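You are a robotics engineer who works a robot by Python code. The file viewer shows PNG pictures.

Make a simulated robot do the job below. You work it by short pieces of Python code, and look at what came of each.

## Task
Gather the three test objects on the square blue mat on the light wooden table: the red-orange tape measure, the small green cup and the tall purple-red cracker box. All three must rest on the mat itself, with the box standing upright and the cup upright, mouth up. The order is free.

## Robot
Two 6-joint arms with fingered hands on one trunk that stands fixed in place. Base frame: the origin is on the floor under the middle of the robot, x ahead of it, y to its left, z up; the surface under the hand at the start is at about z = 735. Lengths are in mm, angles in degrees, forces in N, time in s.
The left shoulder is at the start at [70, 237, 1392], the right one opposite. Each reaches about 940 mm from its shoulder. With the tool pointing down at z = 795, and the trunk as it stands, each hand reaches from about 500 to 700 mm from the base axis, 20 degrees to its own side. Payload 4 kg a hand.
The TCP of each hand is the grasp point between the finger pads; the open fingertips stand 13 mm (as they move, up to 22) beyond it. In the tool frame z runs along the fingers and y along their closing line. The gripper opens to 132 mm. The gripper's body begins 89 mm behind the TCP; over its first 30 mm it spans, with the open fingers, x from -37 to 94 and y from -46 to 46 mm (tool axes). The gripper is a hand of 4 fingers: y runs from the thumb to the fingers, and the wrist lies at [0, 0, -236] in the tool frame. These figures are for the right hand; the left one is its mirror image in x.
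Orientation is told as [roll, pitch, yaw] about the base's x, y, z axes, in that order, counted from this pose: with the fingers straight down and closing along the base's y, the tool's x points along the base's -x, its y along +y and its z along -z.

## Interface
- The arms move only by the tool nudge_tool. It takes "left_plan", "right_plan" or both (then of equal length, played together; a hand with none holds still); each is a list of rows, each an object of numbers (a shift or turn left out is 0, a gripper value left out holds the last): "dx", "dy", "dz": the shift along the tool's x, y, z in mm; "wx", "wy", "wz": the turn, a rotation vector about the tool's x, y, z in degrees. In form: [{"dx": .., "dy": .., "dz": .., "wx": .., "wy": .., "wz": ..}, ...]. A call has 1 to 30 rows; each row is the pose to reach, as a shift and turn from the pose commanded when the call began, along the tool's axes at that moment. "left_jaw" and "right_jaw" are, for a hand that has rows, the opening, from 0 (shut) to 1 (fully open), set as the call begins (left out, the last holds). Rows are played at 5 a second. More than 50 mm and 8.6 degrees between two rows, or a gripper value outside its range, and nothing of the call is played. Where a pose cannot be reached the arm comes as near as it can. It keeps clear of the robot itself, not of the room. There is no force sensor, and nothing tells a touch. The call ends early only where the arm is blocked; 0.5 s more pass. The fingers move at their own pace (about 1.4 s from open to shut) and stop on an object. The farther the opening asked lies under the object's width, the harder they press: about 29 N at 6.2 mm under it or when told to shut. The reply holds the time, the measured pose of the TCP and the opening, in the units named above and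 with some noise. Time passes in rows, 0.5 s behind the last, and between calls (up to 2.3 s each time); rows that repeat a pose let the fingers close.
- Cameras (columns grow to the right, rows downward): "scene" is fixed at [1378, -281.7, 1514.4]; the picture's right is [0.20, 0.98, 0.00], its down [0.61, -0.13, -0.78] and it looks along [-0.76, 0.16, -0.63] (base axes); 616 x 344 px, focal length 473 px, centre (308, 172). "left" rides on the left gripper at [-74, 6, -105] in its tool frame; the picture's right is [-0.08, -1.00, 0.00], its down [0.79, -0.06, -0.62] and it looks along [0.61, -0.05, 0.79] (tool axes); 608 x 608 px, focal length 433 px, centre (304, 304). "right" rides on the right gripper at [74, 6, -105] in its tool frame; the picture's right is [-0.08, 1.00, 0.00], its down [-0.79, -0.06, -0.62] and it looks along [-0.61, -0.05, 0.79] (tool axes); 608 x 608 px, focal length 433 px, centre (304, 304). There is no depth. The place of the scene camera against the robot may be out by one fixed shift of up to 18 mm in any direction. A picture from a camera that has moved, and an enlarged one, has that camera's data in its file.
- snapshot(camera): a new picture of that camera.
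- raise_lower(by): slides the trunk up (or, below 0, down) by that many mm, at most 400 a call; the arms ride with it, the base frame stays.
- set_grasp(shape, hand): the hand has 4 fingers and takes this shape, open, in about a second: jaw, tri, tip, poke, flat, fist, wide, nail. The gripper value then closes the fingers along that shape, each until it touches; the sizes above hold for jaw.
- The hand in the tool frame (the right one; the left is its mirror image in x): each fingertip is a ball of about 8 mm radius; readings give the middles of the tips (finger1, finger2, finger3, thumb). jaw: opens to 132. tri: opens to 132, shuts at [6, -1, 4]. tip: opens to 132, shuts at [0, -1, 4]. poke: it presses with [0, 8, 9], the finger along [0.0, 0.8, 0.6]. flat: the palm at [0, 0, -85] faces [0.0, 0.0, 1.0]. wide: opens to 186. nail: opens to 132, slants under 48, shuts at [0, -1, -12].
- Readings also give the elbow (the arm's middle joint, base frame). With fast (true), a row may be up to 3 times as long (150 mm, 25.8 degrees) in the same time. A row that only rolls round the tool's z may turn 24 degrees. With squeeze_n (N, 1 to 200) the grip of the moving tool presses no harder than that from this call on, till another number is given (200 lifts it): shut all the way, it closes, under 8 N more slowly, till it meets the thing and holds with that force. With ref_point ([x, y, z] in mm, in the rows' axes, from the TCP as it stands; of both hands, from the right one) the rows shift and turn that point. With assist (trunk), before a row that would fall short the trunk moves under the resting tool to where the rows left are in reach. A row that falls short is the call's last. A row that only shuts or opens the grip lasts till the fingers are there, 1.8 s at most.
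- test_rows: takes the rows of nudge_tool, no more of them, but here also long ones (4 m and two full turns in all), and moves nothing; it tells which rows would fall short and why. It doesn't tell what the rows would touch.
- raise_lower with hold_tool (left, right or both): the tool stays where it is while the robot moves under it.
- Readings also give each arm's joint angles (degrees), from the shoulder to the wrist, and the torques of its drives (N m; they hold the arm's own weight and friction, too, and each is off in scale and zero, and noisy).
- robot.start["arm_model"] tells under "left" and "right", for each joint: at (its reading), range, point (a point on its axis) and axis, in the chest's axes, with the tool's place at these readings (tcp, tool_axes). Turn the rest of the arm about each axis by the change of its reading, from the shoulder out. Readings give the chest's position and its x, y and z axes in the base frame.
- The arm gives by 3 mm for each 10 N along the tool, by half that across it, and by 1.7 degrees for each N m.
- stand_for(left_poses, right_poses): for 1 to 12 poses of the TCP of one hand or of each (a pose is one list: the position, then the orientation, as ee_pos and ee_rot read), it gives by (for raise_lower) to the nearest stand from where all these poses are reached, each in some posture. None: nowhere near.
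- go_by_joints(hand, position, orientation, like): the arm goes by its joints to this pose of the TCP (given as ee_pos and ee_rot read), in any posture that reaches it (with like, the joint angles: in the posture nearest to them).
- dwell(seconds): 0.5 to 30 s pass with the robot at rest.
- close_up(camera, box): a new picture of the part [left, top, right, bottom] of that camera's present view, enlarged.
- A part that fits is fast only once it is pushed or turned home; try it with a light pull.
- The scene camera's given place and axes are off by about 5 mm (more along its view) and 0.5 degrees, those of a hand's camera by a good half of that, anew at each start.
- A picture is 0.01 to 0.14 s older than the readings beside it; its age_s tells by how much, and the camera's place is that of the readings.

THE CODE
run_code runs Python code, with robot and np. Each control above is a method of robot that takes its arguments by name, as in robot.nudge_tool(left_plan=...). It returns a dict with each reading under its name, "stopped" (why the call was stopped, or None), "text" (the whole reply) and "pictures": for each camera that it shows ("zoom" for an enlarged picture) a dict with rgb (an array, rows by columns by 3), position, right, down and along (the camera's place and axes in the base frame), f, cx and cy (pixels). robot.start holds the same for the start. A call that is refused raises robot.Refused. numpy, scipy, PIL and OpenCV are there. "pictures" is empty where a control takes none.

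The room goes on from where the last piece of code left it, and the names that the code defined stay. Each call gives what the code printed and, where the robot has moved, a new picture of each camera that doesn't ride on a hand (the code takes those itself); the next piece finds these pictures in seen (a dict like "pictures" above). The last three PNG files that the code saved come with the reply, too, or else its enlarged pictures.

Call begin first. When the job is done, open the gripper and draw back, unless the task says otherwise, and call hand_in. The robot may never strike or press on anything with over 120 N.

Request:
begin()

```text
The code runs in /workdir/runs/start0.
time: 0.0
left_ee_pos: [700.0, 236.6, 976.4]
left_ee_rot: [-0.1, 0.0, 0.2]
left_gripper_width: 131.9
left_shape: jaw
left_fingertips: [[-22.9, 73.9, 5.3], [0.0, 74.0, 5.7], [22.7, 73.8, 5.5], [-0.6, -76.3, 4.1]]
left_joint angles: [48.1, 0.0, 0.0, 53.3, 0.0, -101.4, 90.0]
left_joint torques: [31.33, -0.94, -0.26, 8.7, -0.13, 0.03, -0.06]
left_elbow: [357.2, 238.3, 1173.7]
right_ee_pos: [434.0, -493.2, 977.2]
right_ee_rot: [0.0, 0.0, 0.0]
right_gripper_width: 132.0
right_shape: jaw
right_fingertips: [[23.4, 73.8, 5.7], [0.0, 74.5, 5.4], [-23.4, 73.7, 5.5], [-0.5, -75.1, 3.7]]
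right_joint angles: [-2.1, 57.3, 0.0, 104.0, -122.4, 95.4, 101.8]
right_joint torques: [9.6, 14.35, 0.31, 6.22, 0.16, 0.05, 0.08]
right_elbow: [94.9, -536.2, 1198.7]
trunk travel left (down, up): [-875.0, 65.0]
chest position: [1.6, -0.8, 1392.9]
chest axes: [[1.0, 0.0002, -0.0003], [-0.0002, 1.0, 0.0001], [0.0003, -0.0001, 1.0]]
at 0 s; pictures: scene
```

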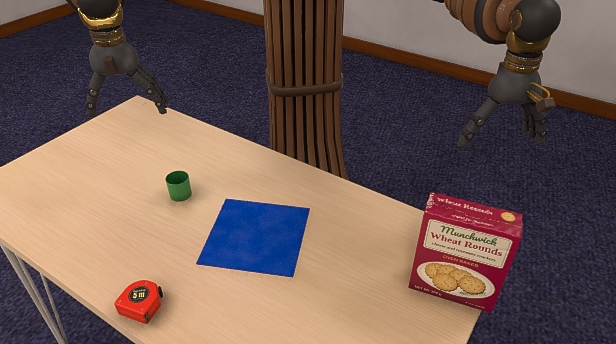

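```python
from PIL import Image
import json
print({k:(v if k!='pictures' else None) for k,v in robot.start.items() if k not in('text',)})
p=robot.start['pictures']['scene']
print({k:v for k,v in p.items() if k!='rgb'})
l=robot.snapshot(camera='left'); r=robot.snapshot(camera='right')
L0=l['pictures']['left'];R0=r['pictures']['right']
Image.fromarray(L0['rgb']).save('l.png');Image.fromarray(R0['rgb']).save('r.png')
Image.fromarray(p['rgb']).resize((1848,1032),Image.LANCZOS).save('s.png')
print({k:v for k,v in L0.items() if k!='rgb'})
print({k:v for k,v in R0.items() if k!='rgb'})
```

```text
{'stopped': None, 'time': 0.0, 'left_ee_pos': [700.0, 236.6, 976.4], 'left_ee_rot': [-0.1, 0.0, 0.2], 'left_gripper_width': 131.9, 'left_shape': 'jaw', 'left_fingertips': [[-22.9, 73.9, 5.3], [0.0, 74.0, 5.7], [22.7, 73.8, 5.5], [-0.6, -76.3, 4.1]], 'left_joint angles': [48.1, 0.0, 0.0, 53.3, 0.0, -101.4, 90.0], 'left_joint torques': [31.33, -0.94, -0.26, 8.7, -0.13, 0.03, -0.06], 'left_elbow': [357.2, 238.3, 1173.7], 'right_ee_pos': [434.0, -493.2, 977.2], 'right_ee_rot': [0.0, 0.0, 0.0], 'right_gripper_width': 132.0, 'right_shape': 'jaw', 'right_fingertips': [[23.4, 73.8, 5.7], [0.0, 74.5, 5.4], [-23.4, 73.7, 5.5], [-0.5, -75.1, 3.7]], 'right_joint angles': [-2.1, 57.3, 0.0, 104.0, -122.4, 95.4, 101.8], 'right_joint torques': [9.6, 14.35, 0.31, 6.22, 0.16, 0.05, 0.08], 'right_elbow': [94.9, -536.2, 1198.7], 'trunk travel left (down, up)': [-875.0, 65.0], 'chest position': [1.6, -0.8, 1392.9], 'chest axes': [[1.0, 0.0002, -0.0003], [-0.0002, 1.0, 0.0001], [0.0003, -0.0001, 1.0]], 'pictures': None, 'arm_model': {'left': {'at': [48.11, -0.01, 0.0, 53.28, -0.01, -101.35, 90.05], 'range': [[-66.0, 170.0], [-23.0, 147.0], [0.0, 0.0], [2.0, 144.0], [-164.0, 164.0], [-115.0, 115.0], [-172.0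, 172.0]], 'point': [[69.5, 163.9, 0.3], [69.5, 236.8, 0.3], [149.6, 236.8, -71.5], [357.3, 236.7, -215.7], [470.6, 236.7, -224.7], [698.3, 236.7, -178.7], [698.4, 236.7, -233.7]], 'axis': [[0.0, -1.0, 0.0001], [0.6674, 0.0001, 0.7447], [0.0, 0.0, 0.0], [-0.0001, -1.0, 0.0002], [-0.9802, 0.0001, -0.1979], [-0.0001, -1.0, 0.0], [-0.001, 0.0, 1.0]], 'slides': [False, False, False, False, False, False, False], 'tcp': [698.6, 236.7, -415.1], 'tool_axes': [[-1.0, -0.0007, -0.001], [-0.0007, 1.0, 0.0], [0.001, 0.0, -1.0]]}, 'right': {'at': [-2.14, 57.3, 0.0, 104.01, -122.36, 95.42, 101.79], 'range': [[-66.0, 170.0], [-23.0, 147.0], [0.0, 0.0], [2.0, 144.0], [-164.0, 164.0], [-115.0, 115.0], [-172.0, 172.0]], 'point': [[69.5, -163.7, 0.3], [69.5, -236.6, 0.3], [67.4, -327.1, -57.8], [93.6, -538.2, -194.4], [207.1, -541.5, -200.6], [433.5, -494.2, -178.6], [433.5, -494.2, -233.6]], 'axis': [[0.0, -1.0, 0.0001], [-0.9993, 0.0, 0.0369], [0.0, 0.0, 0.0], [0.0311, -0.5403, 0.8409], [0.9744, 0.2037, 0.0948], [-0.2046, 0.9788, -0.0001], [0.0004, 0.0, -1.0]], 'slides': [False, False, False, False, False, False, False], 'tcp': [433.6, -494.2, -415.0], 'tool_axes': [[-1.0, -0.0003, -0.0004], [-0.0003, 1.0, 0.0], [0.0004, 0.0, -1.0]]}}}
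{'position': array([1378. , -281.7, 1514.4]), 'right': array([0.2032, 0.9791, 0.    ]), 'down': array([ 0.6128, -0.1272, -0.7799]), 'along': array([-0.7636,  0.1585, -0.6259]), 'f': 472.6, 'cx': 308.0, 'cy': 172.0, 'age_s': 0.059}
{'position': array([ 773.5,  243.9, 1081.9]), 'right': array([ 7.880e-02, -9.969e-01,  3.000e-04]), 'down': array([-0.7852, -0.0619,  0.6161]), 'along': array([-0.6142, -0.0487, -0.7877]), 'f': 432.8, 'cx': 304.0, 'cy': 304.0, 'age_s': 0.02}
{'position': array([ 360.3, -489.7, 1082.8]), 'right': array([ 7.71e-02,  9.97e-01, -3.00e-04]), 'down': array([ 0.785 , -0.0606,  0.6165]), 'along': array([ 0.6147, -0.0478, -0.7873]), 'f': 432.8, 'cx': 304.0, 'cy': 304.0, 'age_s': 0.013}
at 0 s; pictures: l.png, r.png, s.png
```

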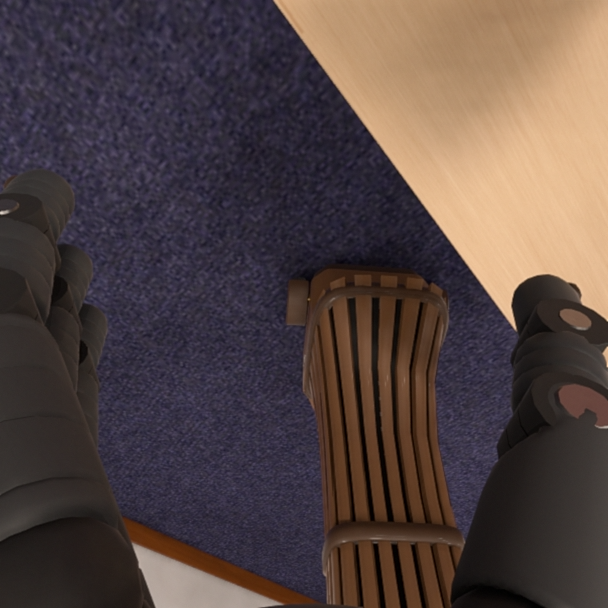

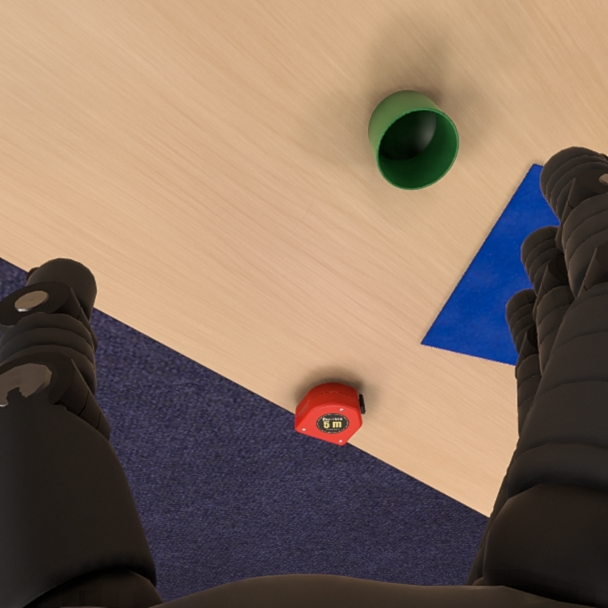

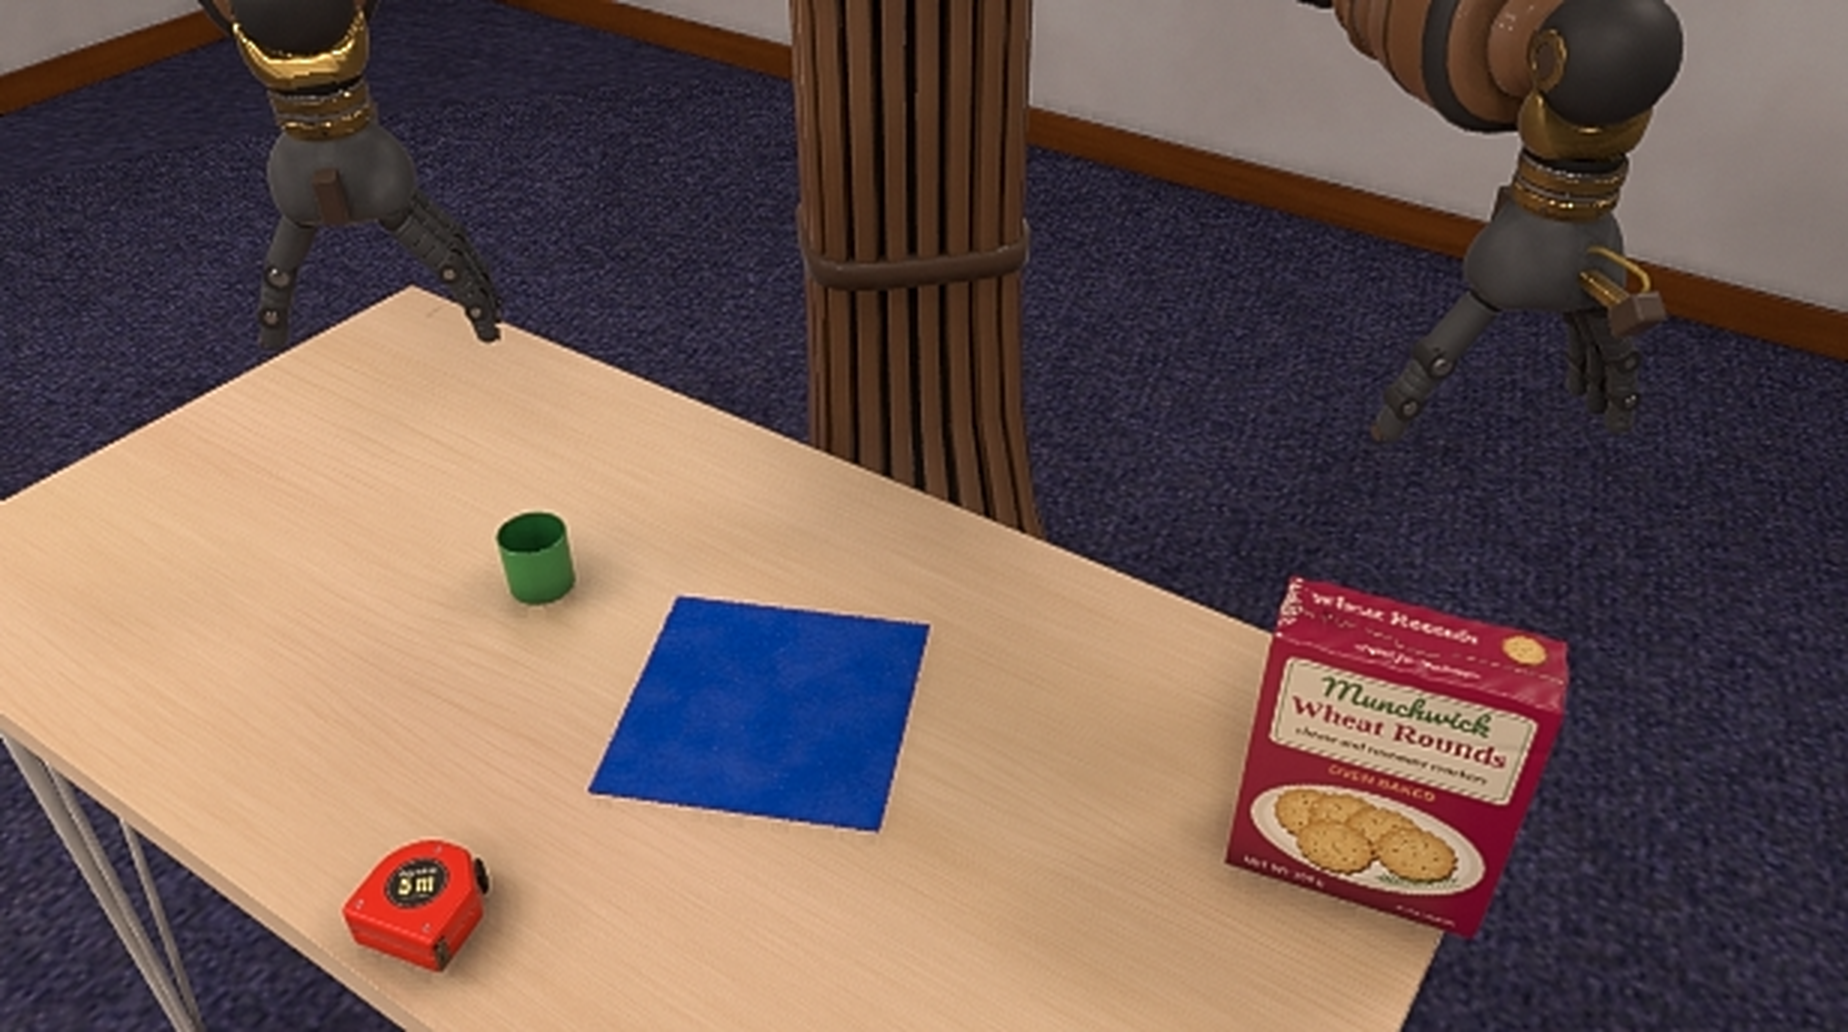

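```python
def ray(p,u,v):
    d=np.array(p['along'])+np.array(p['right'])*(u-p['cx'])/p['f']+np.array(p['down'])*(v-p['cy'])/p['f']
    return np.array(p['position']),d/np.linalg.norm(d)
def hit(p,u,v,z=735):
    o,d=ray(p,u,v); return o+d*(z-o[2])/d[2]
def tri(*obs):
    A=np.zeros((3,3));b=np.zeros(3);rs=[]
    for p,u,v in obs:
        o,d=ray(p,u,v);M=np.eye(3)-np.outer(d,d);A+=M;b+=M@o;rs.append((o,M))
    x=np.linalg.solve(A,b)
    return x.round(1),[round(float(np.linalg.norm(M@(x-o))),1) for o,M in rs]
def proj(p,X):
    d=np.array(X)-p['position'];z=d@p['along']
    return np.array([p['cx']+p['f']*(d@p['right'])/z,p['cy']+p['f']*(d@p['down'])/z])
np.set_printoptions(suppress=True,precision=1)
S0=p
for n,(u,v) in dict(m1=(678,597),m2=(930,625),m3=(879,831),m4=(589,792),cup=(541,585),tape=(440,970),b1=(1227,862),b2=(1473,937),tc=(412,286),e1=(1270,632),e2=(1443,935),e3=(1400,1030),f1=(0,715),f2=(460,1030)).items():
    print(n,hit(S0,u/3,v/3))
print(tri((S0,678/3,597/3),(R0,533,164)),tri((S0,589/3,792/3),(R0,421,343)))
print(hit(R0,533,164),hit(R0,421,343))
Z={}
for n,b in dict(box=[385,175,545,335],tape=[95,260,185,340],cup=[145,155,215,215]).items():
    z=robot.close_up(camera='scene',box=b)['pictures']['zoom'];Z[n]=z
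    Image.fromarray(z['rgb']).save(n+'.png');print(z['rgb'].shape,{k:v for k,v in z.items() if k!='rgb'})
```

```text
m1 [ 490.  -303.4  735. ]
m2 [ 564.8 -108.   735. ]
m3 [ 759.8 -185.   735. ]
m4 [ 684.2 -379.5  735. ]
cup [ 452.1 -413.4  735. ]
tape [ 811.2 -474.4  735. ]
b1 [833.1  39.8 735. ]
b2 [920.8 172.6 735. ]
tc [ -83.5 -554.   735. ]
e1 [627.8 155.7 735. ]
e2 [915.6 154.5 735. ]
e3 [972.1  96.7 735. ]
f1 [ 519.5 -808.9  735. ]
f2 [ 856.5 -460.2  735. ]
(array([ 499. , -309. ,  739.1]), [6.4, 6.4]) (array([ 690.2, -383.6,  740.2]), [4.9, 4.9])
[ 501.8 -313.7  735. ] [ 696.  -386.9  735. ]
(344, 616, 3) {'position': array([1378. , -281.7, 1514.4]), 'right': array([0.2, 1. , 0. ]), 'down': array([ 0.6, -0.1, -0.8]), 'along': array([-0.8,  0.2, -0.6]), 'f': 1016.0, 'cx': -29.6, 'cy': -6.4, 'age_s': 0.059}
(344, 616, 3) {'position': array([1378. , -281.7, 1514.4]), 'right': array([0.2, 1. , 0. ]), 'down': array([ 0.6, -0.1, -0.8]), 'along': array([-0.8,  0.2, -0.6]), 'f': 2032.0, 'cx': 1030.4, 'cy': -378.4, 'age_s': 0.059}
(344, 616, 3) {'position': array([1378. , -281.7, 1514.4]), 'right': array([0.2, 1. , 0. ]), 'down': array([ 0.6, -0.1, -0.8]), 'along': array([-0.8,  0.2, -0.6]), 'f': 2709.4, 'cx': 1041.9, 'cy': 97.5, 'age_s': 0.059}
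at 0 s; pictures: box.png, tape.png, cup.png
```

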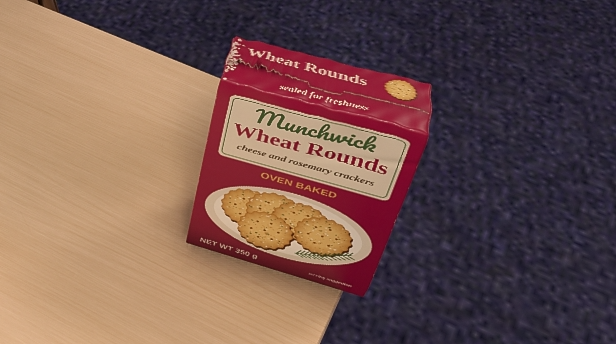

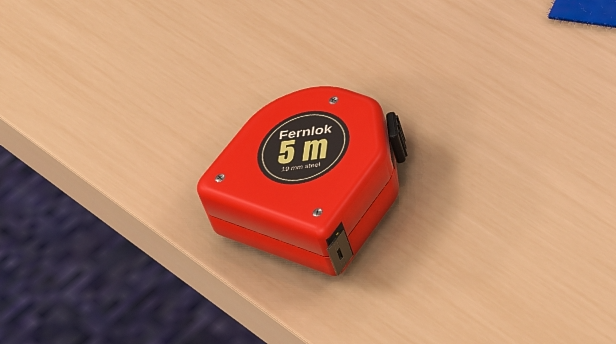

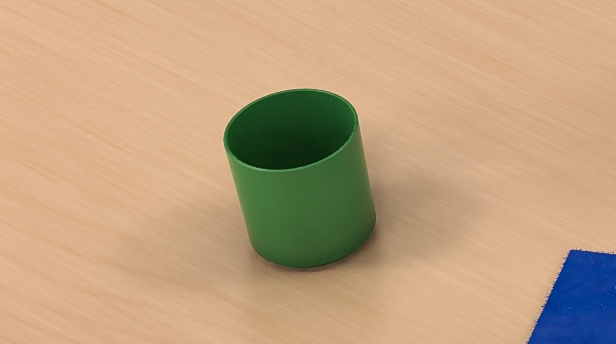

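```python
from scipy.spatial.transform import Rotation as Ro, Slerp
from scipy.optimize import least_squares
import cv2
RB=np.diag([-1.,1,-1])
def e2R(e): return Ro.from_euler('xyz',e,degrees=True).as_matrix()@RB
def R2e(R): return Ro.from_matrix(R@RB).as_euler('xyz',degrees=True)
ST=dict(robot.start)
def upd(r):
    global ST
    ST.update({k:v for k,v in r.items() if k not in('pictures','text')});return r
def pose(h): return np.array(ST[h+'_ee_pos'],float),e2R(ST[h+'_ee_rot'])
def show(h='right'):
    print(h,'pos',ST[h+'_ee_pos'],'rot',ST[h+'_ee_rot'],'w',ST[h+'_gripper_width'],'q',ST[h+'_joint angles'],'elbow',ST[h+'_elbow'],'chest',ST['chest position'][2],'stopped',ST['stopped'],'t',ST['time'])
def mkrows(h,wps,step=25,astep=5,ease=True):
    p0,R0_=pose(h);rows=[];pp,RR=p0,R0_
    for P,R in wps:
        P=np.array(P,float); R=RR if R is None else R
        rv=Ro.from_matrix(RR.T@R).as_rotvec()
        n=max(np.linalg.norm(P-pp)/step,np.degrees(np.linalg.norm(rv))/astep)
        n=max(1,int(np.ceil(n)))
        ts=list(np.arange(1,n+1)/n)
        if ease and n>=3:
            ts=[0.4/n]+list((np.arange(1,n)+0.)/n)+[1-0.35/n,1]
        for t in ts:
            q=pp+(P-pp)*t;Q=RR@Ro.from_rotvec(rv*t).as_matrix()
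            d=R0_.T@(q-p0);w=Ro.from_matrix(R0_.T@Q).as_rotvec(degrees=True)
            rows.append(dict(zip(['dx','dy','dz','wx','wy','wz'],[float(x) for x in list(d)+list(w)])))
        pp,RR=P,R
    return rows
def mv(h,P,R=None,step=25,astep=5,jaw=None,**kw):
    rows=mkrows(h,[(P,R)],step,astep)
    assert len(rows)<=30,len(rows)
    a={h+'_plan':rows}
    if jaw is not None:a[h+'_jaw']=jaw
    r=upd(robot.nudge_tool(**a,**kw));show(h)
    if r['stopped']: print(r['text'][:600])
    return r
def tst(h,wps):
    rows=mkrows(h,wps,60,15,False)
    r=robot.test_rows(**{h+'_plan':rows});print(r['text'][:900]);return r
def grip(h,jaw,n=1,**kw):
    r=upd(robot.nudge_tool(**{h+'_plan':[{'dx':0}]*n,h+'_jaw':jaw},**kw));show(h);print(ST[h+'_fingertips']);return r
def snap(c,fn=None):
    q=robot.snapshot(camera=c)['pictures'][c]
    if fn: Image.fromarray(q['rgb']).save(fn)
    return q
def zoom(c,box,fn):
    q=robot.close_up(camera=c,box=[int(b) for b in box])['pictures']['zoom'];Image.fromarray(q['rgb']).save(fn);return q
AM=robot.start['arm_model']
def fk(h,q):
    m=AM[h];R=np.eye(3);t=np.zeros(3);pts=[]
    for i in range(7):
        a=np.array(m['axis'][i]);c=np.array(m['point'][i]);pts.append(R@c+t)
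        if np.linalg.norm(a)<.5: continue
        Q=Ro.from_rotvec(a/np.linalg.norm(a)*np.radians(q[i]-m['at'][i])).as_matrix()
        t=t+R@(c-Q@c);R=R@Q
    return R@np.array(m['tcp'])+t,R@np.array(m['tool_axes']).T,pts
IDX=[0,1,3,4,5,6]
def ik(h,P,R,cz,q0):
    rg=np.array(AM[h]['range'])[IDX]
    def f(x):
        q=np.zeros(7);q[IDX]=x;p_,R_,_=fk(h,q)
        return np.r_[p_+[1,0,cz]-P,Ro.from_matrix(R_.T@R).as_rotvec(degrees=True)*5]
    s=least_squares(f,np.clip(np.array(q0,float)[IDX],rg[:,0]+.1,rg[:,1]-.1),bounds=(rg[:,0],rg[:,1]))
    q=np.zeros(7);q[IDX]=s.x
    return q,np.linalg.norm(s.fun),fk(h,q)[2][3]+[1,0,cz]
def frame(az,tilt,flip=False):
    # tool z leans by tilt from straight down toward azimuth az; closing axis level
    R=Ro.from_euler('z',az,degrees=True).as_matrix()@Ro.from_euler('y',-tilt,degrees=True).as_matrix()@RB
    return R@np.diag([-1,-1,1]) if flip else R
print(frame(0,30).round(2))
print(ik('left',np.array([400,480,1150]),e2R([0,0,0]),1392,ST['left_joint angles']))
tst('left',[([680,260,1080],None),([430,470,1150],None)])
```

```text
[[-0.9  0.   0.5]
 [ 0.   1.   0. ]
 [-0.5  0.  -0.9]]
(array([ -1. ,  90. ,   0. , 116.4,  89.7, -91.3, 116.4]), np.float64(17.921968456711095), array([ 101.7,  595.3, 1391.7]))
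left hand would fall short: row 2, 3, 4, 5, 6, 7, 8 (row 2: joint 5 at its end (1 is at the shoulder); short by 19.0 mm and 0.0 degrees; another posture of the arm reaches the last pose; with assist the robot looks for a place from which the rows are in reach)
left fingertips at the last pose, as now bent (base frame): [[452.0, 544.0, 1146.0], [429.0, 544.0, 1146.0], [406.0, 544.0, 1146.0], [429.0, 394.0, 1147.0]]
at 0 s; pictures: scene
```

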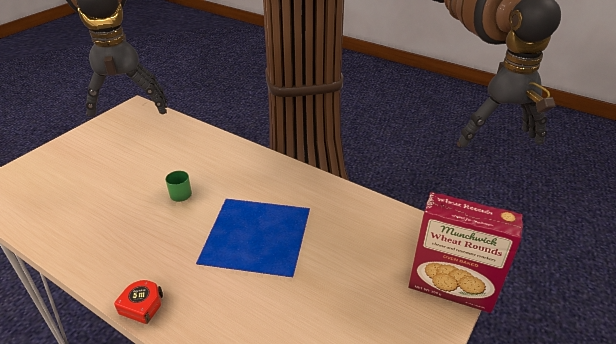

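```python
tst('left',[([680,340,1010],frame(0,10)),([600,520,1230],frame(25,70))])
for n,P,R,cz in [('cup',[460,-420,775],frame(0,0),1392),('cup',[460,-420,775],frame(0,0),1200),('tape',[795,-490,755],frame(-20,30),1100),('tape',[795,-490,755],frame(-20,35),1150),('tape',[795,-490,755],frame(-20,45),1200),('box',[845,110,900],frame(56.6,60),1100),('box',[845,110,880],frame(56.6,70),1100),('box',[845,110,880],frame(56.6,80),1100),('boxp',[660,-195,880],frame(-21,70),1100),('boxp',[690,-272,880],frame(69,70),1100)]:
    print(n,cz,ik('right',np.array(P),R,cz,ST['right_joint angles']))
```

```text
every row is in reach
left fingertips at the last pose, as now bent (base frame): [[580.0, 592.0, 1251.0], [573.0, 589.0, 1229.0], [566.0, 586.0, 1208.0], [635.0, 452.0, 1230.0]]
cup 1392 (array([   3.8,   24.3,    0. ,   80.5, -155.7,   85.2,   86.1]), np.float64(4.04910291272755e-13), array([ 123.6, -384.1, 1068.4]))
cup 1200 (array([   5.9,   38.8,    0. ,  106.3, -138.9,  108.4,  100.7]), np.float64(2.1013427538034144e-11), array([ 130.3, -461.2,  925.7]))
tape 1100 (array([  50.1,   22.8,    0. ,   50.7, -164. ,   72.1,   94.3]), np.float64(21.16526492989136), array([ 344.1, -375.7,  912.6]))
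tape 1150 (array([  45. ,   22.1,    0. ,   49.8, -164. ,   61.5,   94.6]), np.float64(20.065304861324417), array([ 327.7, -371.5,  937.9]))
tape 1200 (array([  38.4,   21.2,    0. ,   48.7, -164. ,   44.2,   94.7]), np.float64(21.607514933714246), array([ 302.6, -366. ,  957.7]))
box 1100 (array([  66.5,  -15.4,    0. ,   32.5, -141.3,   57.7,   36.6]), np.float64(2.734508259142822e-13), array([ 399.9, -141.6,  991.2]))
box 1100 (array([  60.2,  -14.2,    0. ,   35.3, -128.9,   51.4,   26. ]), np.float64(3.463468664591827e-13), array([ 387.5, -148.4,  954.8]))
box 1100 (array([  57.4,  -13.3,    0. ,   34. , -113. ,   47. ,   12.5]), np.float64(2.810180923042325e-13), array([ 381.3, -153.8,  939.1]))
boxp 1100 (array([  12.4,   14.2,    0. ,  122.3, -164. ,   67. ,  103.2]), np.float64(146.6795591812126), array([ 175.7, -324.7,  767.7]))
boxp 1100 (array([ 37.6,  28.9,   0. ,  70.4, -88.5,  87. ,  22.6]), np.float64(1.8311856877031425e-13), array([ 286.8, -409.8,  870.7]))
at 0 s; pictures: scene
```

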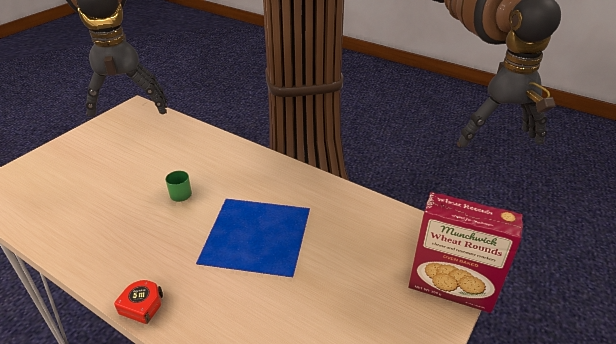

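```python
mv('left',[680,340,1010],frame(0,10),step=30,astep=6)
mv('left',[600,520,1230],frame(25,70),step=30,astep=6)
snap('left','l.png')
mv('right',[440,-400,900],frame(0,0))
R1=snap('right','r.png')
```

```text
left pos [678.8, 340.4, 1009.3] rot [0.0, -9.6, 0.1] w 131.9 q [38.6, 12.3, 0.0, 74.1, 11.0, -103.3, 86.6] elbow [313.6, 311.0, 1141.6] chest 1392.9 stopped None t 1.6
left pos [597.5, 521.1, 1230.3] rot [-0.2, -70.5, 25.1] w 131.9 q [-7.2, 77.7, 0.0, 123.7, 9.0, -60.0, 167.3] elbow [90.5, 585.3, 1312.2] chest 1392.9 stopped None t 6.2
right pos [441.0, -399.5, 900.1] rot [0.0, 0.0, 0.1] w 132.0 q [0.4, 32.2, 0.0, 104.2, -147.0, 102.3, 97.6] elbow [101.9, -426.1, 1090.1] chest 1392.9 stopped None t 8.3
at 8 s; pictures: scene, l.png, r.png
```

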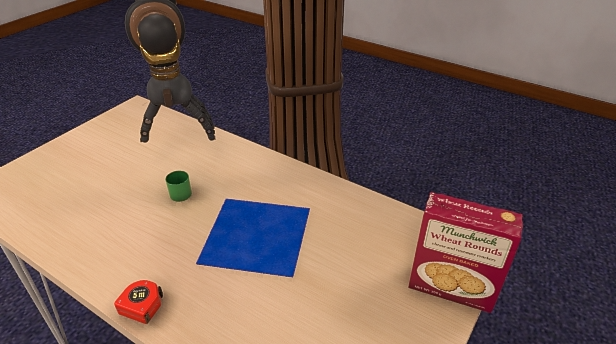

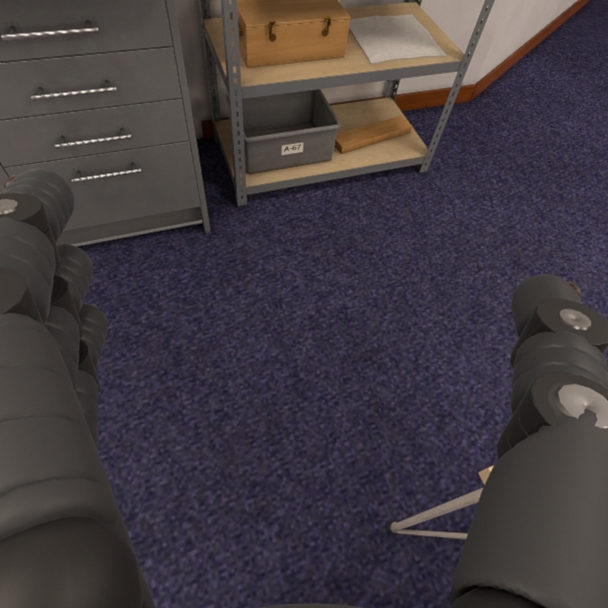

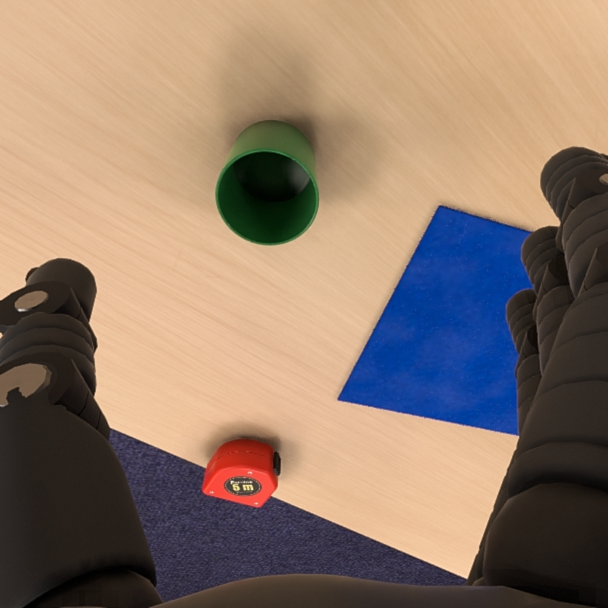

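```python
print(tri((R0,533,164),(R1,440,205)),tri((R0,421,343),(R1,338,400)))
print(hit(R1,440,205),hit(R1,338,400))
# cup rim
def rimfit(obs,x0):
    def f(x):
        out=[]
        for p_,pts in obs:
            for u,v in pts:
                h=hit(p_,u,v,x[2]);out.append(np.hypot(h[0]-x[0],h[1]-x[1])-x[3])
        return out
    s=least_squares(f,x0);return s.x,np.abs(s.fun).max()
print(rimfit([(R0,[(377,152),(459,146),(420,110),(415,189)]),(R1,[(216,197),(319,199),(267,150),(268,245)])],[460,-420,795,27]))
print(hit(R1,271,120),hit(R0,408,90))
print('tape logo',tri((R0,333,424),(R1,243,487)),tri((R0,333,424),(R1,243,487),(Z['tape'],304,148)))
zc=zoom('right',[187,100,347,260],'cup.png')
zt=zoom('right',[187,420,297,530],'tape.png')
```

```text
(array([ 501.8, -313.8,  735.1]), [0.0, 0.0]) (array([ 690.8, -388.3,  741. ]), [0.6, 0.6])
[ 501.8 -313.7  735. ] [ 699.  -387.8  735. ]
(array([ 463.7, -421.9,  793.3,   26.7]), np.float64(0.5000346034406))
[ 439.  -420.6  735. ] [ 438.3 -419.1  735. ]
tape logo (array([ 778.3, -488.6,  775.2]), [0.0, 0.0]) (array([ 774.3, -486. ,  777.2]), [2.7, 1.7, 4.3])
at 8 s; pictures: cup.png, tape.png
```

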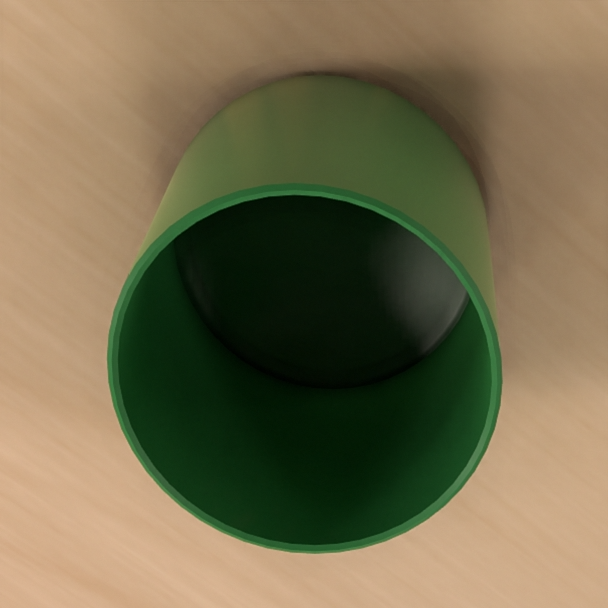

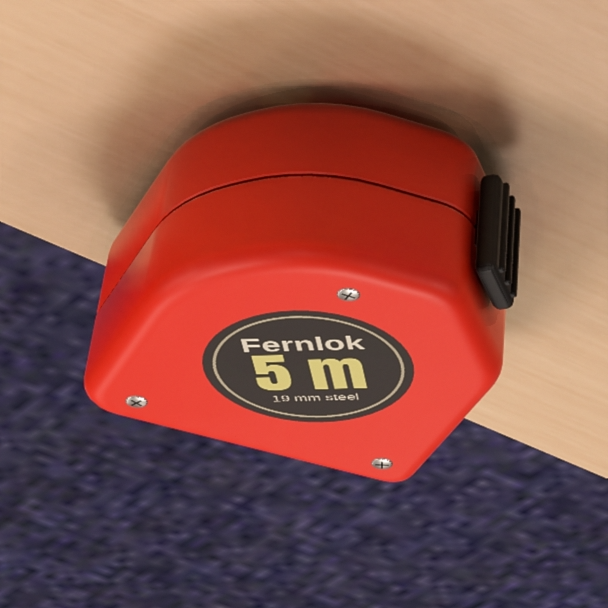

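```python
MC=np.array([637,-253.]);U=np.array([.357,.934]);V=np.array([.934,-.357])
def mat(u,v,z): return np.r_[MC+u*U+v*V,z]
qf=[0,32,0,104,33,-102,97]
for n,P,R,czs in [('cup',[464,-422,770],frame(0,0,1),[1392,1250]),('cupup',[464,-422,870],frame(0,0,1),[1392,1250]),('cupp',mat(48,50,770),frame(0,0,1),[1250,1200]),('cuppup',mat(48,50,870),frame(0,0,1),[1250,1200]),
   ('tape',[780,-488,755],frame(-20,20,1),[1150,1100]),('tape',[780,-488,755],frame(-20,30,1),[1200,1150,1100]),('tapep',mat(-48,50,755),frame(-20,30,1),[1200,1150]),
   ('box',[845,110,900],frame(56.6,60,1),[1200,1150,1100]),('box',[845,110,880],frame(56.6,75,1),[1200,1150,1100]),('box',[845,110,880],frame(56.6,90,1),[1150,1100]),('boxp',mat(-10,-55,880),frame(69,75,1),[1200,1150,1100])]:
  for cz in czs:
    q,e,el=ik('right',np.array(P),R,cz,qf);print(n,cz,q,round(e,1),el)
mv('right',[441,-430,980],None)
```

```text
cup 1392 [  4.8  24.    0.   78.6  24.  -84.3  85.4] 0.0 [ 128.9 -382.1 1068.5]
cup 1250 [   4.5   34.1    0.    99.9   34.9 -102.6   95.6] 0.0 [ 124.9 -437.5  956.8]
cupup 1392 [  3.7  30.8   0.   94.7  31.1 -97.7  92.4] 0.0 [ 121.5 -420.3 1087.1]
cupup 1250 [   9.4   41.9    0.   108.9   45.8 -113.1  103.6] 0.0 [ 145.  -476.1  992.3]
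cupp 1250 [ 48.3  -1.    0.   42.   -0.6 -90.4  90.7] 0.0 [ 359.  -230.6 1035.4]
cupp 1200 [ 48.2  -1.    0.   50.7  -0.7 -98.8  90.7] 0.0 [ 358.5 -230.2  984.7]
cuppup 1250 [  49.6   -1.1    0.    56.4   -0.7 -106.    90.6] 0.0 [ 363.9 -230.  1042.1]
cuppup 1200 [  52.2   -1.1    0.    60.1   -0.7 -112.3   90.6] 0.0 [ 372.9 -229.7 1005.5]
tape 1150 [ 59.9  19.4   0.   28.6   8.5 -70.   93.2] 0.0 [ 378.7 -355.7 1008. ]
tape 1100 [ 59.6  20.2   0.   37.5   8.8 -78.6  94. ] 0.0 [ 376.5 -360.2  957. ]
tape 1200 [ 47.3  19.3   0.   40.4   9.8 -59.5  96.3] 0.0 [ 340.3 -355.   993.8]
tape 1150 [ 46.9  20.4   0.   49.2  10.3 -68.   97.2] 0.0 [ 337.2 -361.5  943.6]
tape 1100 [ 48.3  21.3   0.   55.   10.6 -75.1  97.5] 0.0 [ 340.6 -367.   901.5]
tapep 1200 [ 20.1   5.6   0.   89.1  -4.3 -80.9 109. ] 0.0 [ 222.7 -271.7  876.2]
tapep 1150 [ 22.6   6.1   0.   94.2  -3.8 -88.4 108.2] 0.0 [ 236.5 -274.6  833.4]
box 1200 [ 69.4 -14.5   0.   10.2  51.3 -43.6  18.4] 4.9 [ 406.3 -146.7 1107.5]
box 1150 [ 66.3 -14.9   0.   24.6  42.9 -51.8  29.7] 0.0 [ 400.2 -144.2 1039.6]
box 1100 [ 66.5 -15.4   0.   32.5  38.7 -57.7  36.6] 0.0 [ 399.9 -141.6  991.2]
box 1200 [ 63.1 -12.9   0.   10.2  79.  -40.7  -7.2] 11.4 [ 396.2 -156.5 1070.1]
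box 1150 [ 61.2 -13.1   0.   21.9  68.6 -44.4   6.4] 0.0 [ 391.4 -155.2 1009.5]
box 1100 [ 58.4 -13.8   0.   35.4  58.4 -49.   20. ] 0.0 [ 383.6 -151.2  944.9]
box 1150 [ 62.2 -12.3   0.   10.2 100.7 -45.4 -23.6] 9.9 [ 394.9 -160.  1014.7]
box 1100 [ 58.7 -12.7   0.   24.9  89.2 -45.4  -8.1] 0.0 [ 385.5 -158.   945.2]
boxp 1200 [ 11.1  33.    0.   87.9 104.1 -73.7  14.7] 0.0 [ 159.2 -431.9  911.5]
boxp 1150 [ 12.5  36.4   0.   93.4 105.5 -72.7  21.6] 0.0 [ 163.5 -449.3  875.4]
boxp 1100 [ 14.9  39.6   0.   97.7 106.8 -72.1  28.2] 0.0 [ 172.  -465.2  841.7]
right pos [441.3, -432.0, 979.2] rot [0.0, 0.0, 0.0] w 132.0 q [2.1, 45.7, 0.0, 109.8, -132.0, 105.7, 104.5] elbow [107.2, -492.1, 1146.4] chest 1392.9 stopped None t 9.8
at 10 s; pictures: scene
```

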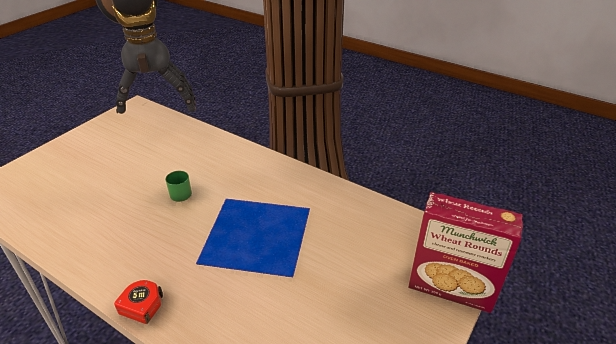

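```python
P=np.array([520,-420,1000]);R=frame(0,10,1)
q,e,el=ik('right',P,R,1392,qf);print(q,e,R2e(R))
try:
    r=upd(robot.go_by_joints(hand='right',position=P.tolist(),orientation=R2e(R).tolist(),like=q.tolist()));show();print(r['text'][:300])
except robot.Refused as ex: print('refused',ex)
```

```text
[  11.3   37.8    0.   105.1   39.  -103.2   99.5] 5.223949112419591e-13 [  0.  10. 180.]
right pos [520.1, -421.6, 999.4] rot [0.1, 10.0, 179.9] w 132.1 q [11.3, 37.8, 0.0, 105.1, 38.9, -103.2, 99.5] elbow [156.1, -454.7, 1121.1] chest 1392.9 stopped None t 16.9
time: 16.9
left_ee_pos: [597.7, 519.5, 1230.5]
left_ee_rot: [-0.3, -70.4, 25.2]
left_gripper_width: 131.9
left_shape: jaw
left_fingertips: [[-22.9, 73.9, 5.3], [0.0, 74.0, 5.7], [22.7, 73.8, 5.5], [-0.6, -76.3, 4.1]]
left_joint angles: [-6.8, 77.2, 0.0, 123.7, 9.2, -60.1, 166.6]
left_joint torques:
at 17 s; pictures: scene
```

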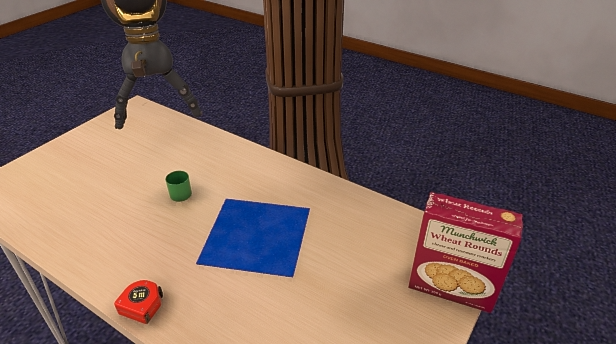

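```python
upd(robot.raise_lower(by=-130));show()
mv('right',[464,-422,845],frame(0,0,1),jaw=0.72)
R2=snap('right','r.png');print(proj(R2,[463.7,-421.9,793.3]),ST['right_fingertips'])
```

```text
right pos [519.8, -419.9, 871.4] rot [0.1, 10.0, -179.9] w 132.1 q [11.4, 37.7, 0.0, 105.2, 38.8, -103.3, 99.4] elbow [158.0, -454.7, 990.3] chest 1261.5 stopped None t 19.1
right pos [463.4, -422.3, 843.5] rot [0.0, 0.1, -180.0] w 93.7 q [6.9, 39.1, 0.0, 105.9, 41.4, -108.9, 100.4] elbow [131.9, -463.2, 992.5] chest 1261.5 stopped None t 20.6
[296.6 208.5] [[22.5, 54.3, 6.2], [-0.2, 54.2, 6.1], [-22.8, 54.2, 5.9], [-0.7, -54.7, 4.0]]
at 21 s; pictures: scene, r.png
```

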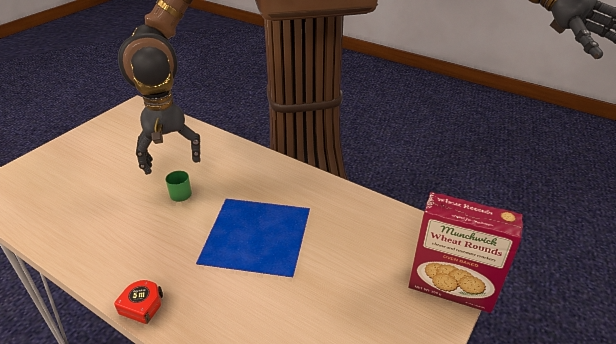

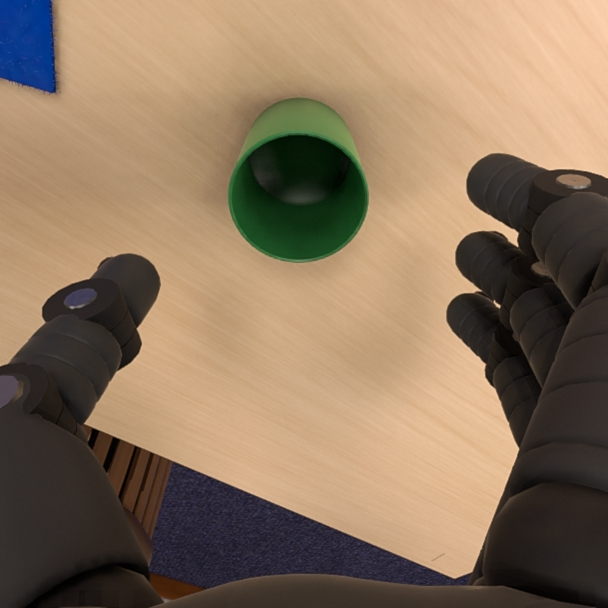

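```python
x,e=rimfit([(R2,[(229,199),(368,200),(299,133),(299,263)])],[460,-420,795,27]);print(x,e)
x,e=rimfit([(R1,[(216,197),(319,199),(267,150),(268,245)]),(R2,[(229,199),(368,200),(299,133),(299,263)])],[460,-420,795,27]);print(x,e)
hs=[hit(R2,u,v,793.3) for u,v in [(229,199),(368,200),(299,133),(299,263)]];print(hs)
print(hit(R2,56,94),tri((R2,56,94),(R1,440,205)))
cx_,cy_=(hs[2][0]+hs[3][0])/2,(hs[0][1]+hs[1][1])/2
print(cx_,cy_)
assert abs(cx_-464)<7 and abs(cy_+422)<7
mv('right',[cx_,cy_,770],frame(0,0,1),step=15)
snap('right','r0.png')
grip('right',0,n=8,squeeze_n=10)
snap('right','r.png')
```

```text
[ 537.4 -430.3  948.9    0. ] 1.1078497903381154e-07
[ 464.5 -422.4  791.5   27. ] 0.4841977368672943
[array([ 469.5, -396.4,  793.3]), array([ 465.2, -449.5,  793.3]), array([ 492. , -425.1,  793.3]), array([ 438.7, -420.8,  793.3])]
[ 500.2 -314.3  735. ] (array([ 500.6, -314.8,  736.9]), [0.5, 0.5])
465.3201593592536 -422.96007742192484
right pos [465.7, -421.4, 770.2] rot [-0.1, -0.2, -179.9] w 94.4 q [4.6, 32.8, 0.0, 98.0, 33.5, -101.3, 94.3] elbow [125.0, -431.4, 964.2] chest 1261.5 stopped None t 22.3
right pos [465.7, -421.3, 770.3] rot [-0.1, -0.1, -179.9] w 42.6 q [4.6, 32.9, 0.0, 98.0, 33.5, -101.3, 94.4] elbow [125.0, -431.4, 964.2] chest 1261.5 stopped None t 26.1
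[[23.0, 19.0, 4.7], [-0.3, 29.2, 5.0], [-23.0, 19.8, 5.4], [-1.0, -38.1, 3.2]]
at 26 s; pictures: scene, r0.png, r.png
```

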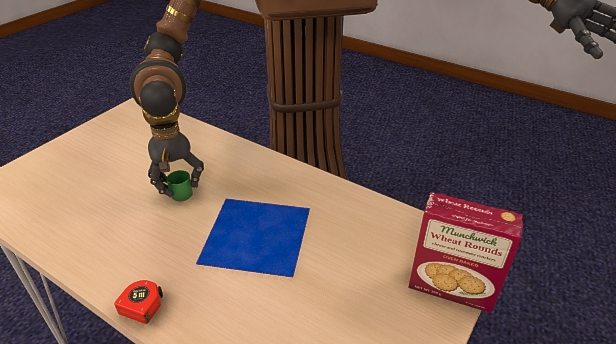

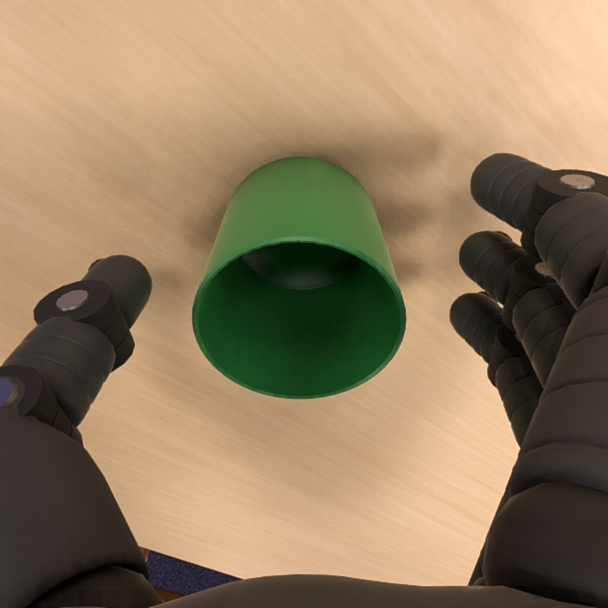

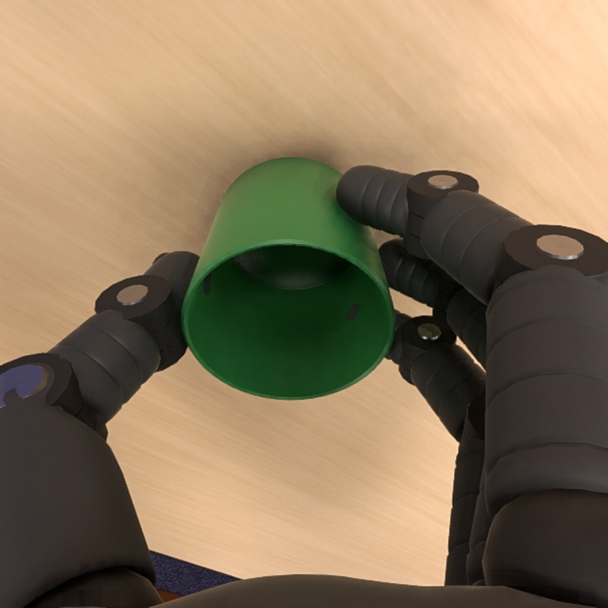

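```python
mv('right',[465.7,-421.3,830],frame(0,0,1),step=15)
snap('right','r0.png')
T=mat(50,48,830)+[0,-4.5,0];print(T)
tst('right',[(T,None),(T-[0,0,60],None)])
```

```text
right pos [465.4, -421.9, 828.2] rot [-0.1, -0.1, -179.9] w 30.0 q [6.6, 37.6, 0.0, 104.2, 39.6, -107.8, 99.0] elbow [135.6, -452.8, 983.2] chest 1261.5 stopped None t 27.9
[ 699.7 -227.9  830. ]
every row is in reach
right fingertips at the last pose, as now bent (base frame): [[724.0, -242.0, 768.0], [701.0, -253.0, 768.0], [678.0, -242.0, 768.0], [701.0, -204.0, 770.0]]
at 28 s; pictures: scene, r0.png
```

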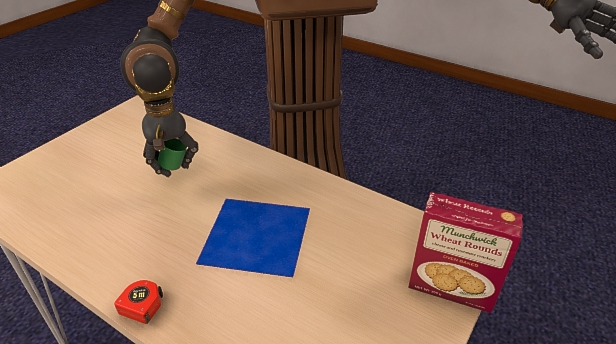

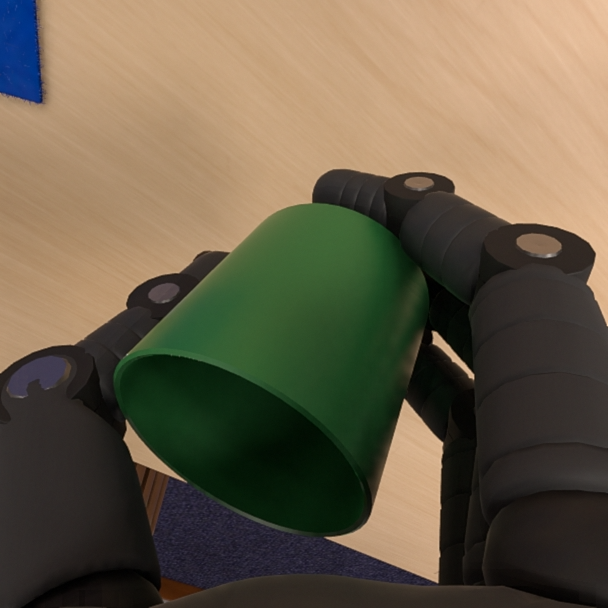

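```python
upd(robot.dwell(seconds=1));show();print(ST['right_fingertips'])
R3=snap('right','r.png')
Z3=zoom('scene',[120,115,222,185],'z.png')
```

```text
right pos [465.8, -421.9, 828.1] rot [-0.1, -0.1, -179.9] w 26.0 q [6.7, 37.6, 0.0, 104.1, 39.5, -107.8, 98.9] elbow [135.6, -452.8, 983.2] chest 1261.5 stopped None t 28.9
[[22.9, 10.0, 5.4], [0.5, 19.6, 5.7], [-22.7, 9.9, 3.9], [0.2, -26.0, 2.3]]
at 29 s; pictures: scene, r.png, z.png
```

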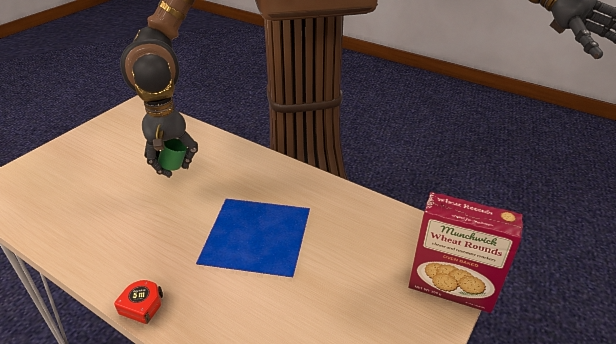

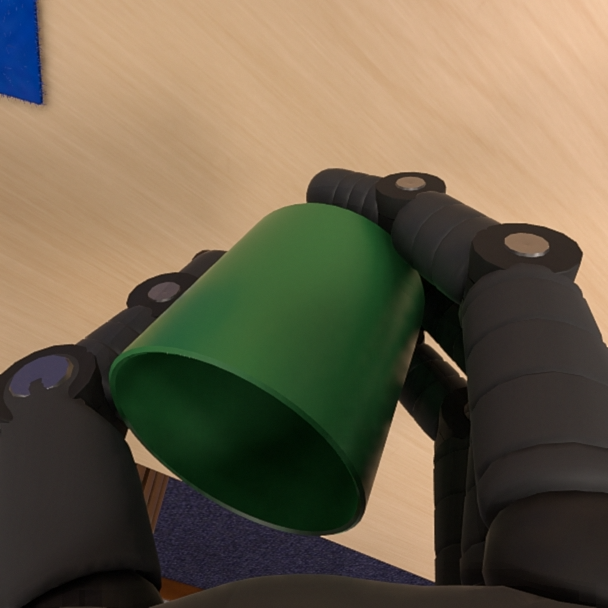

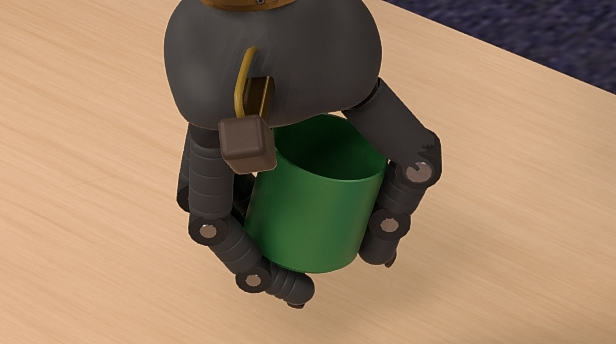

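```python
def cupfit(q,rim,bot,x0,r=26.8,h=57.5):
    th=np.linspace(0,2*np.pi,1440)
    def circ(x,dz,rr):
        R=Ro.from_rotvec([x[3],x[4],0],degrees=True).as_matrix()
        pts=x[:3]+(R@np.c_[rr*np.cos(th),rr*np.sin(th),0*th+dz].T).T
        d=pts-q['position'];z=d@q['along']
        return np.c_[q['cx']+q['f']*(d@q['right'])/z,q['cy']+q['f']*(d@q['down'])/z]
    def f(x):
        a=circ(x,0,r);b=circ(x,-h,r-1)
        return [np.min(np.linalg.norm(a-p_,axis=1)) for p_ in rim]+[np.min(np.linalg.norm(b-p_,axis=1)) for p_ in bot]
    s=least_squares(f,x0,diff_step=1e-4,x_scale=[1,1,1,1,1]);x=s.x
    ax=Ro.from_rotvec([x[3],x[4],0],degrees=True).apply([0,0,1])
    im=q['rgb'].copy()
    for c in (circ(x,0,r),circ(x,-h,r-1)):
        for u,v in c[::12]: cv2.circle(im,(int(u),int(v)),1,(255,0,0),-1)
    Image.fromarray(im).save('fit.png')
    return x,ax,np.round(s.fun,1)
rim=[(109,380),(125,352),(160,346),(220,358),(280,389),(332,440),(360,490),(365,512),(345,533),(310,535),(250,515),(190,482),(140,442),(114,405)]
bot=[(266,217),(305,203),(350,210),(390,231)]
x,ax,res=cupfit(R3,rim,bot,np.array([466,-410,890,-20.,1]))
print(x,ax*100,res)
P,R=pose('right');print('rim tool',R.T@(x[:3]-P),'bottom tool',R.T@(x[:3]-57.5*ax-P),R.T@ax*100)
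```

```text
[ 468.2 -407.2  886.7  -22.9    0.3] [ 0.6 39.  92.1] [1.9 1.7 0.2 1.2 1.8 2.3 1.8 4.1 3.7 0.3 4.6 4.1 0.2 2.  2.4 1.6 3.6 1.2]
rim tool [  2.4 -14.8 -58.6] bottom tool [ 2.1  7.7 -5.7] [  0.5 -39.1 -92. ]
at 29 s; pictures: fit.png
```

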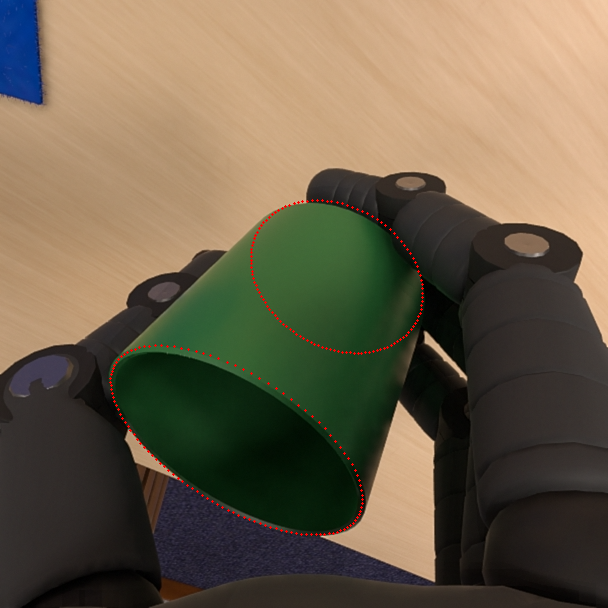

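```python
T=mat(48,46,790);print(T)
mv('right',T,frame(0,0,1),step=15)
print(ST['right_fingertips'])
R4=snap('right','r.png')
Z3=zoom('scene',[190,160,360,290],'z.png')
```

```text
[ 697.1 -224.6  790. ]
right pos [698.7, -227.8, 791.6] rot [0.1, 0.2, 179.6] w 25.7 q [47.3, -0.9, 0.0, 45.5, -0.6, -92.6, 91.1] elbow [351.3, -232.9, 1041.1] chest 1261.4 stopped None t 34.0
[[22.9, 10.0, 5.4], [0.5, 19.6, 5.7], [-23.7, 9.3, 4.1], [0.2, -26.0, 2.3]]
at 34 s; pictures: scene, r.png, z.png
```

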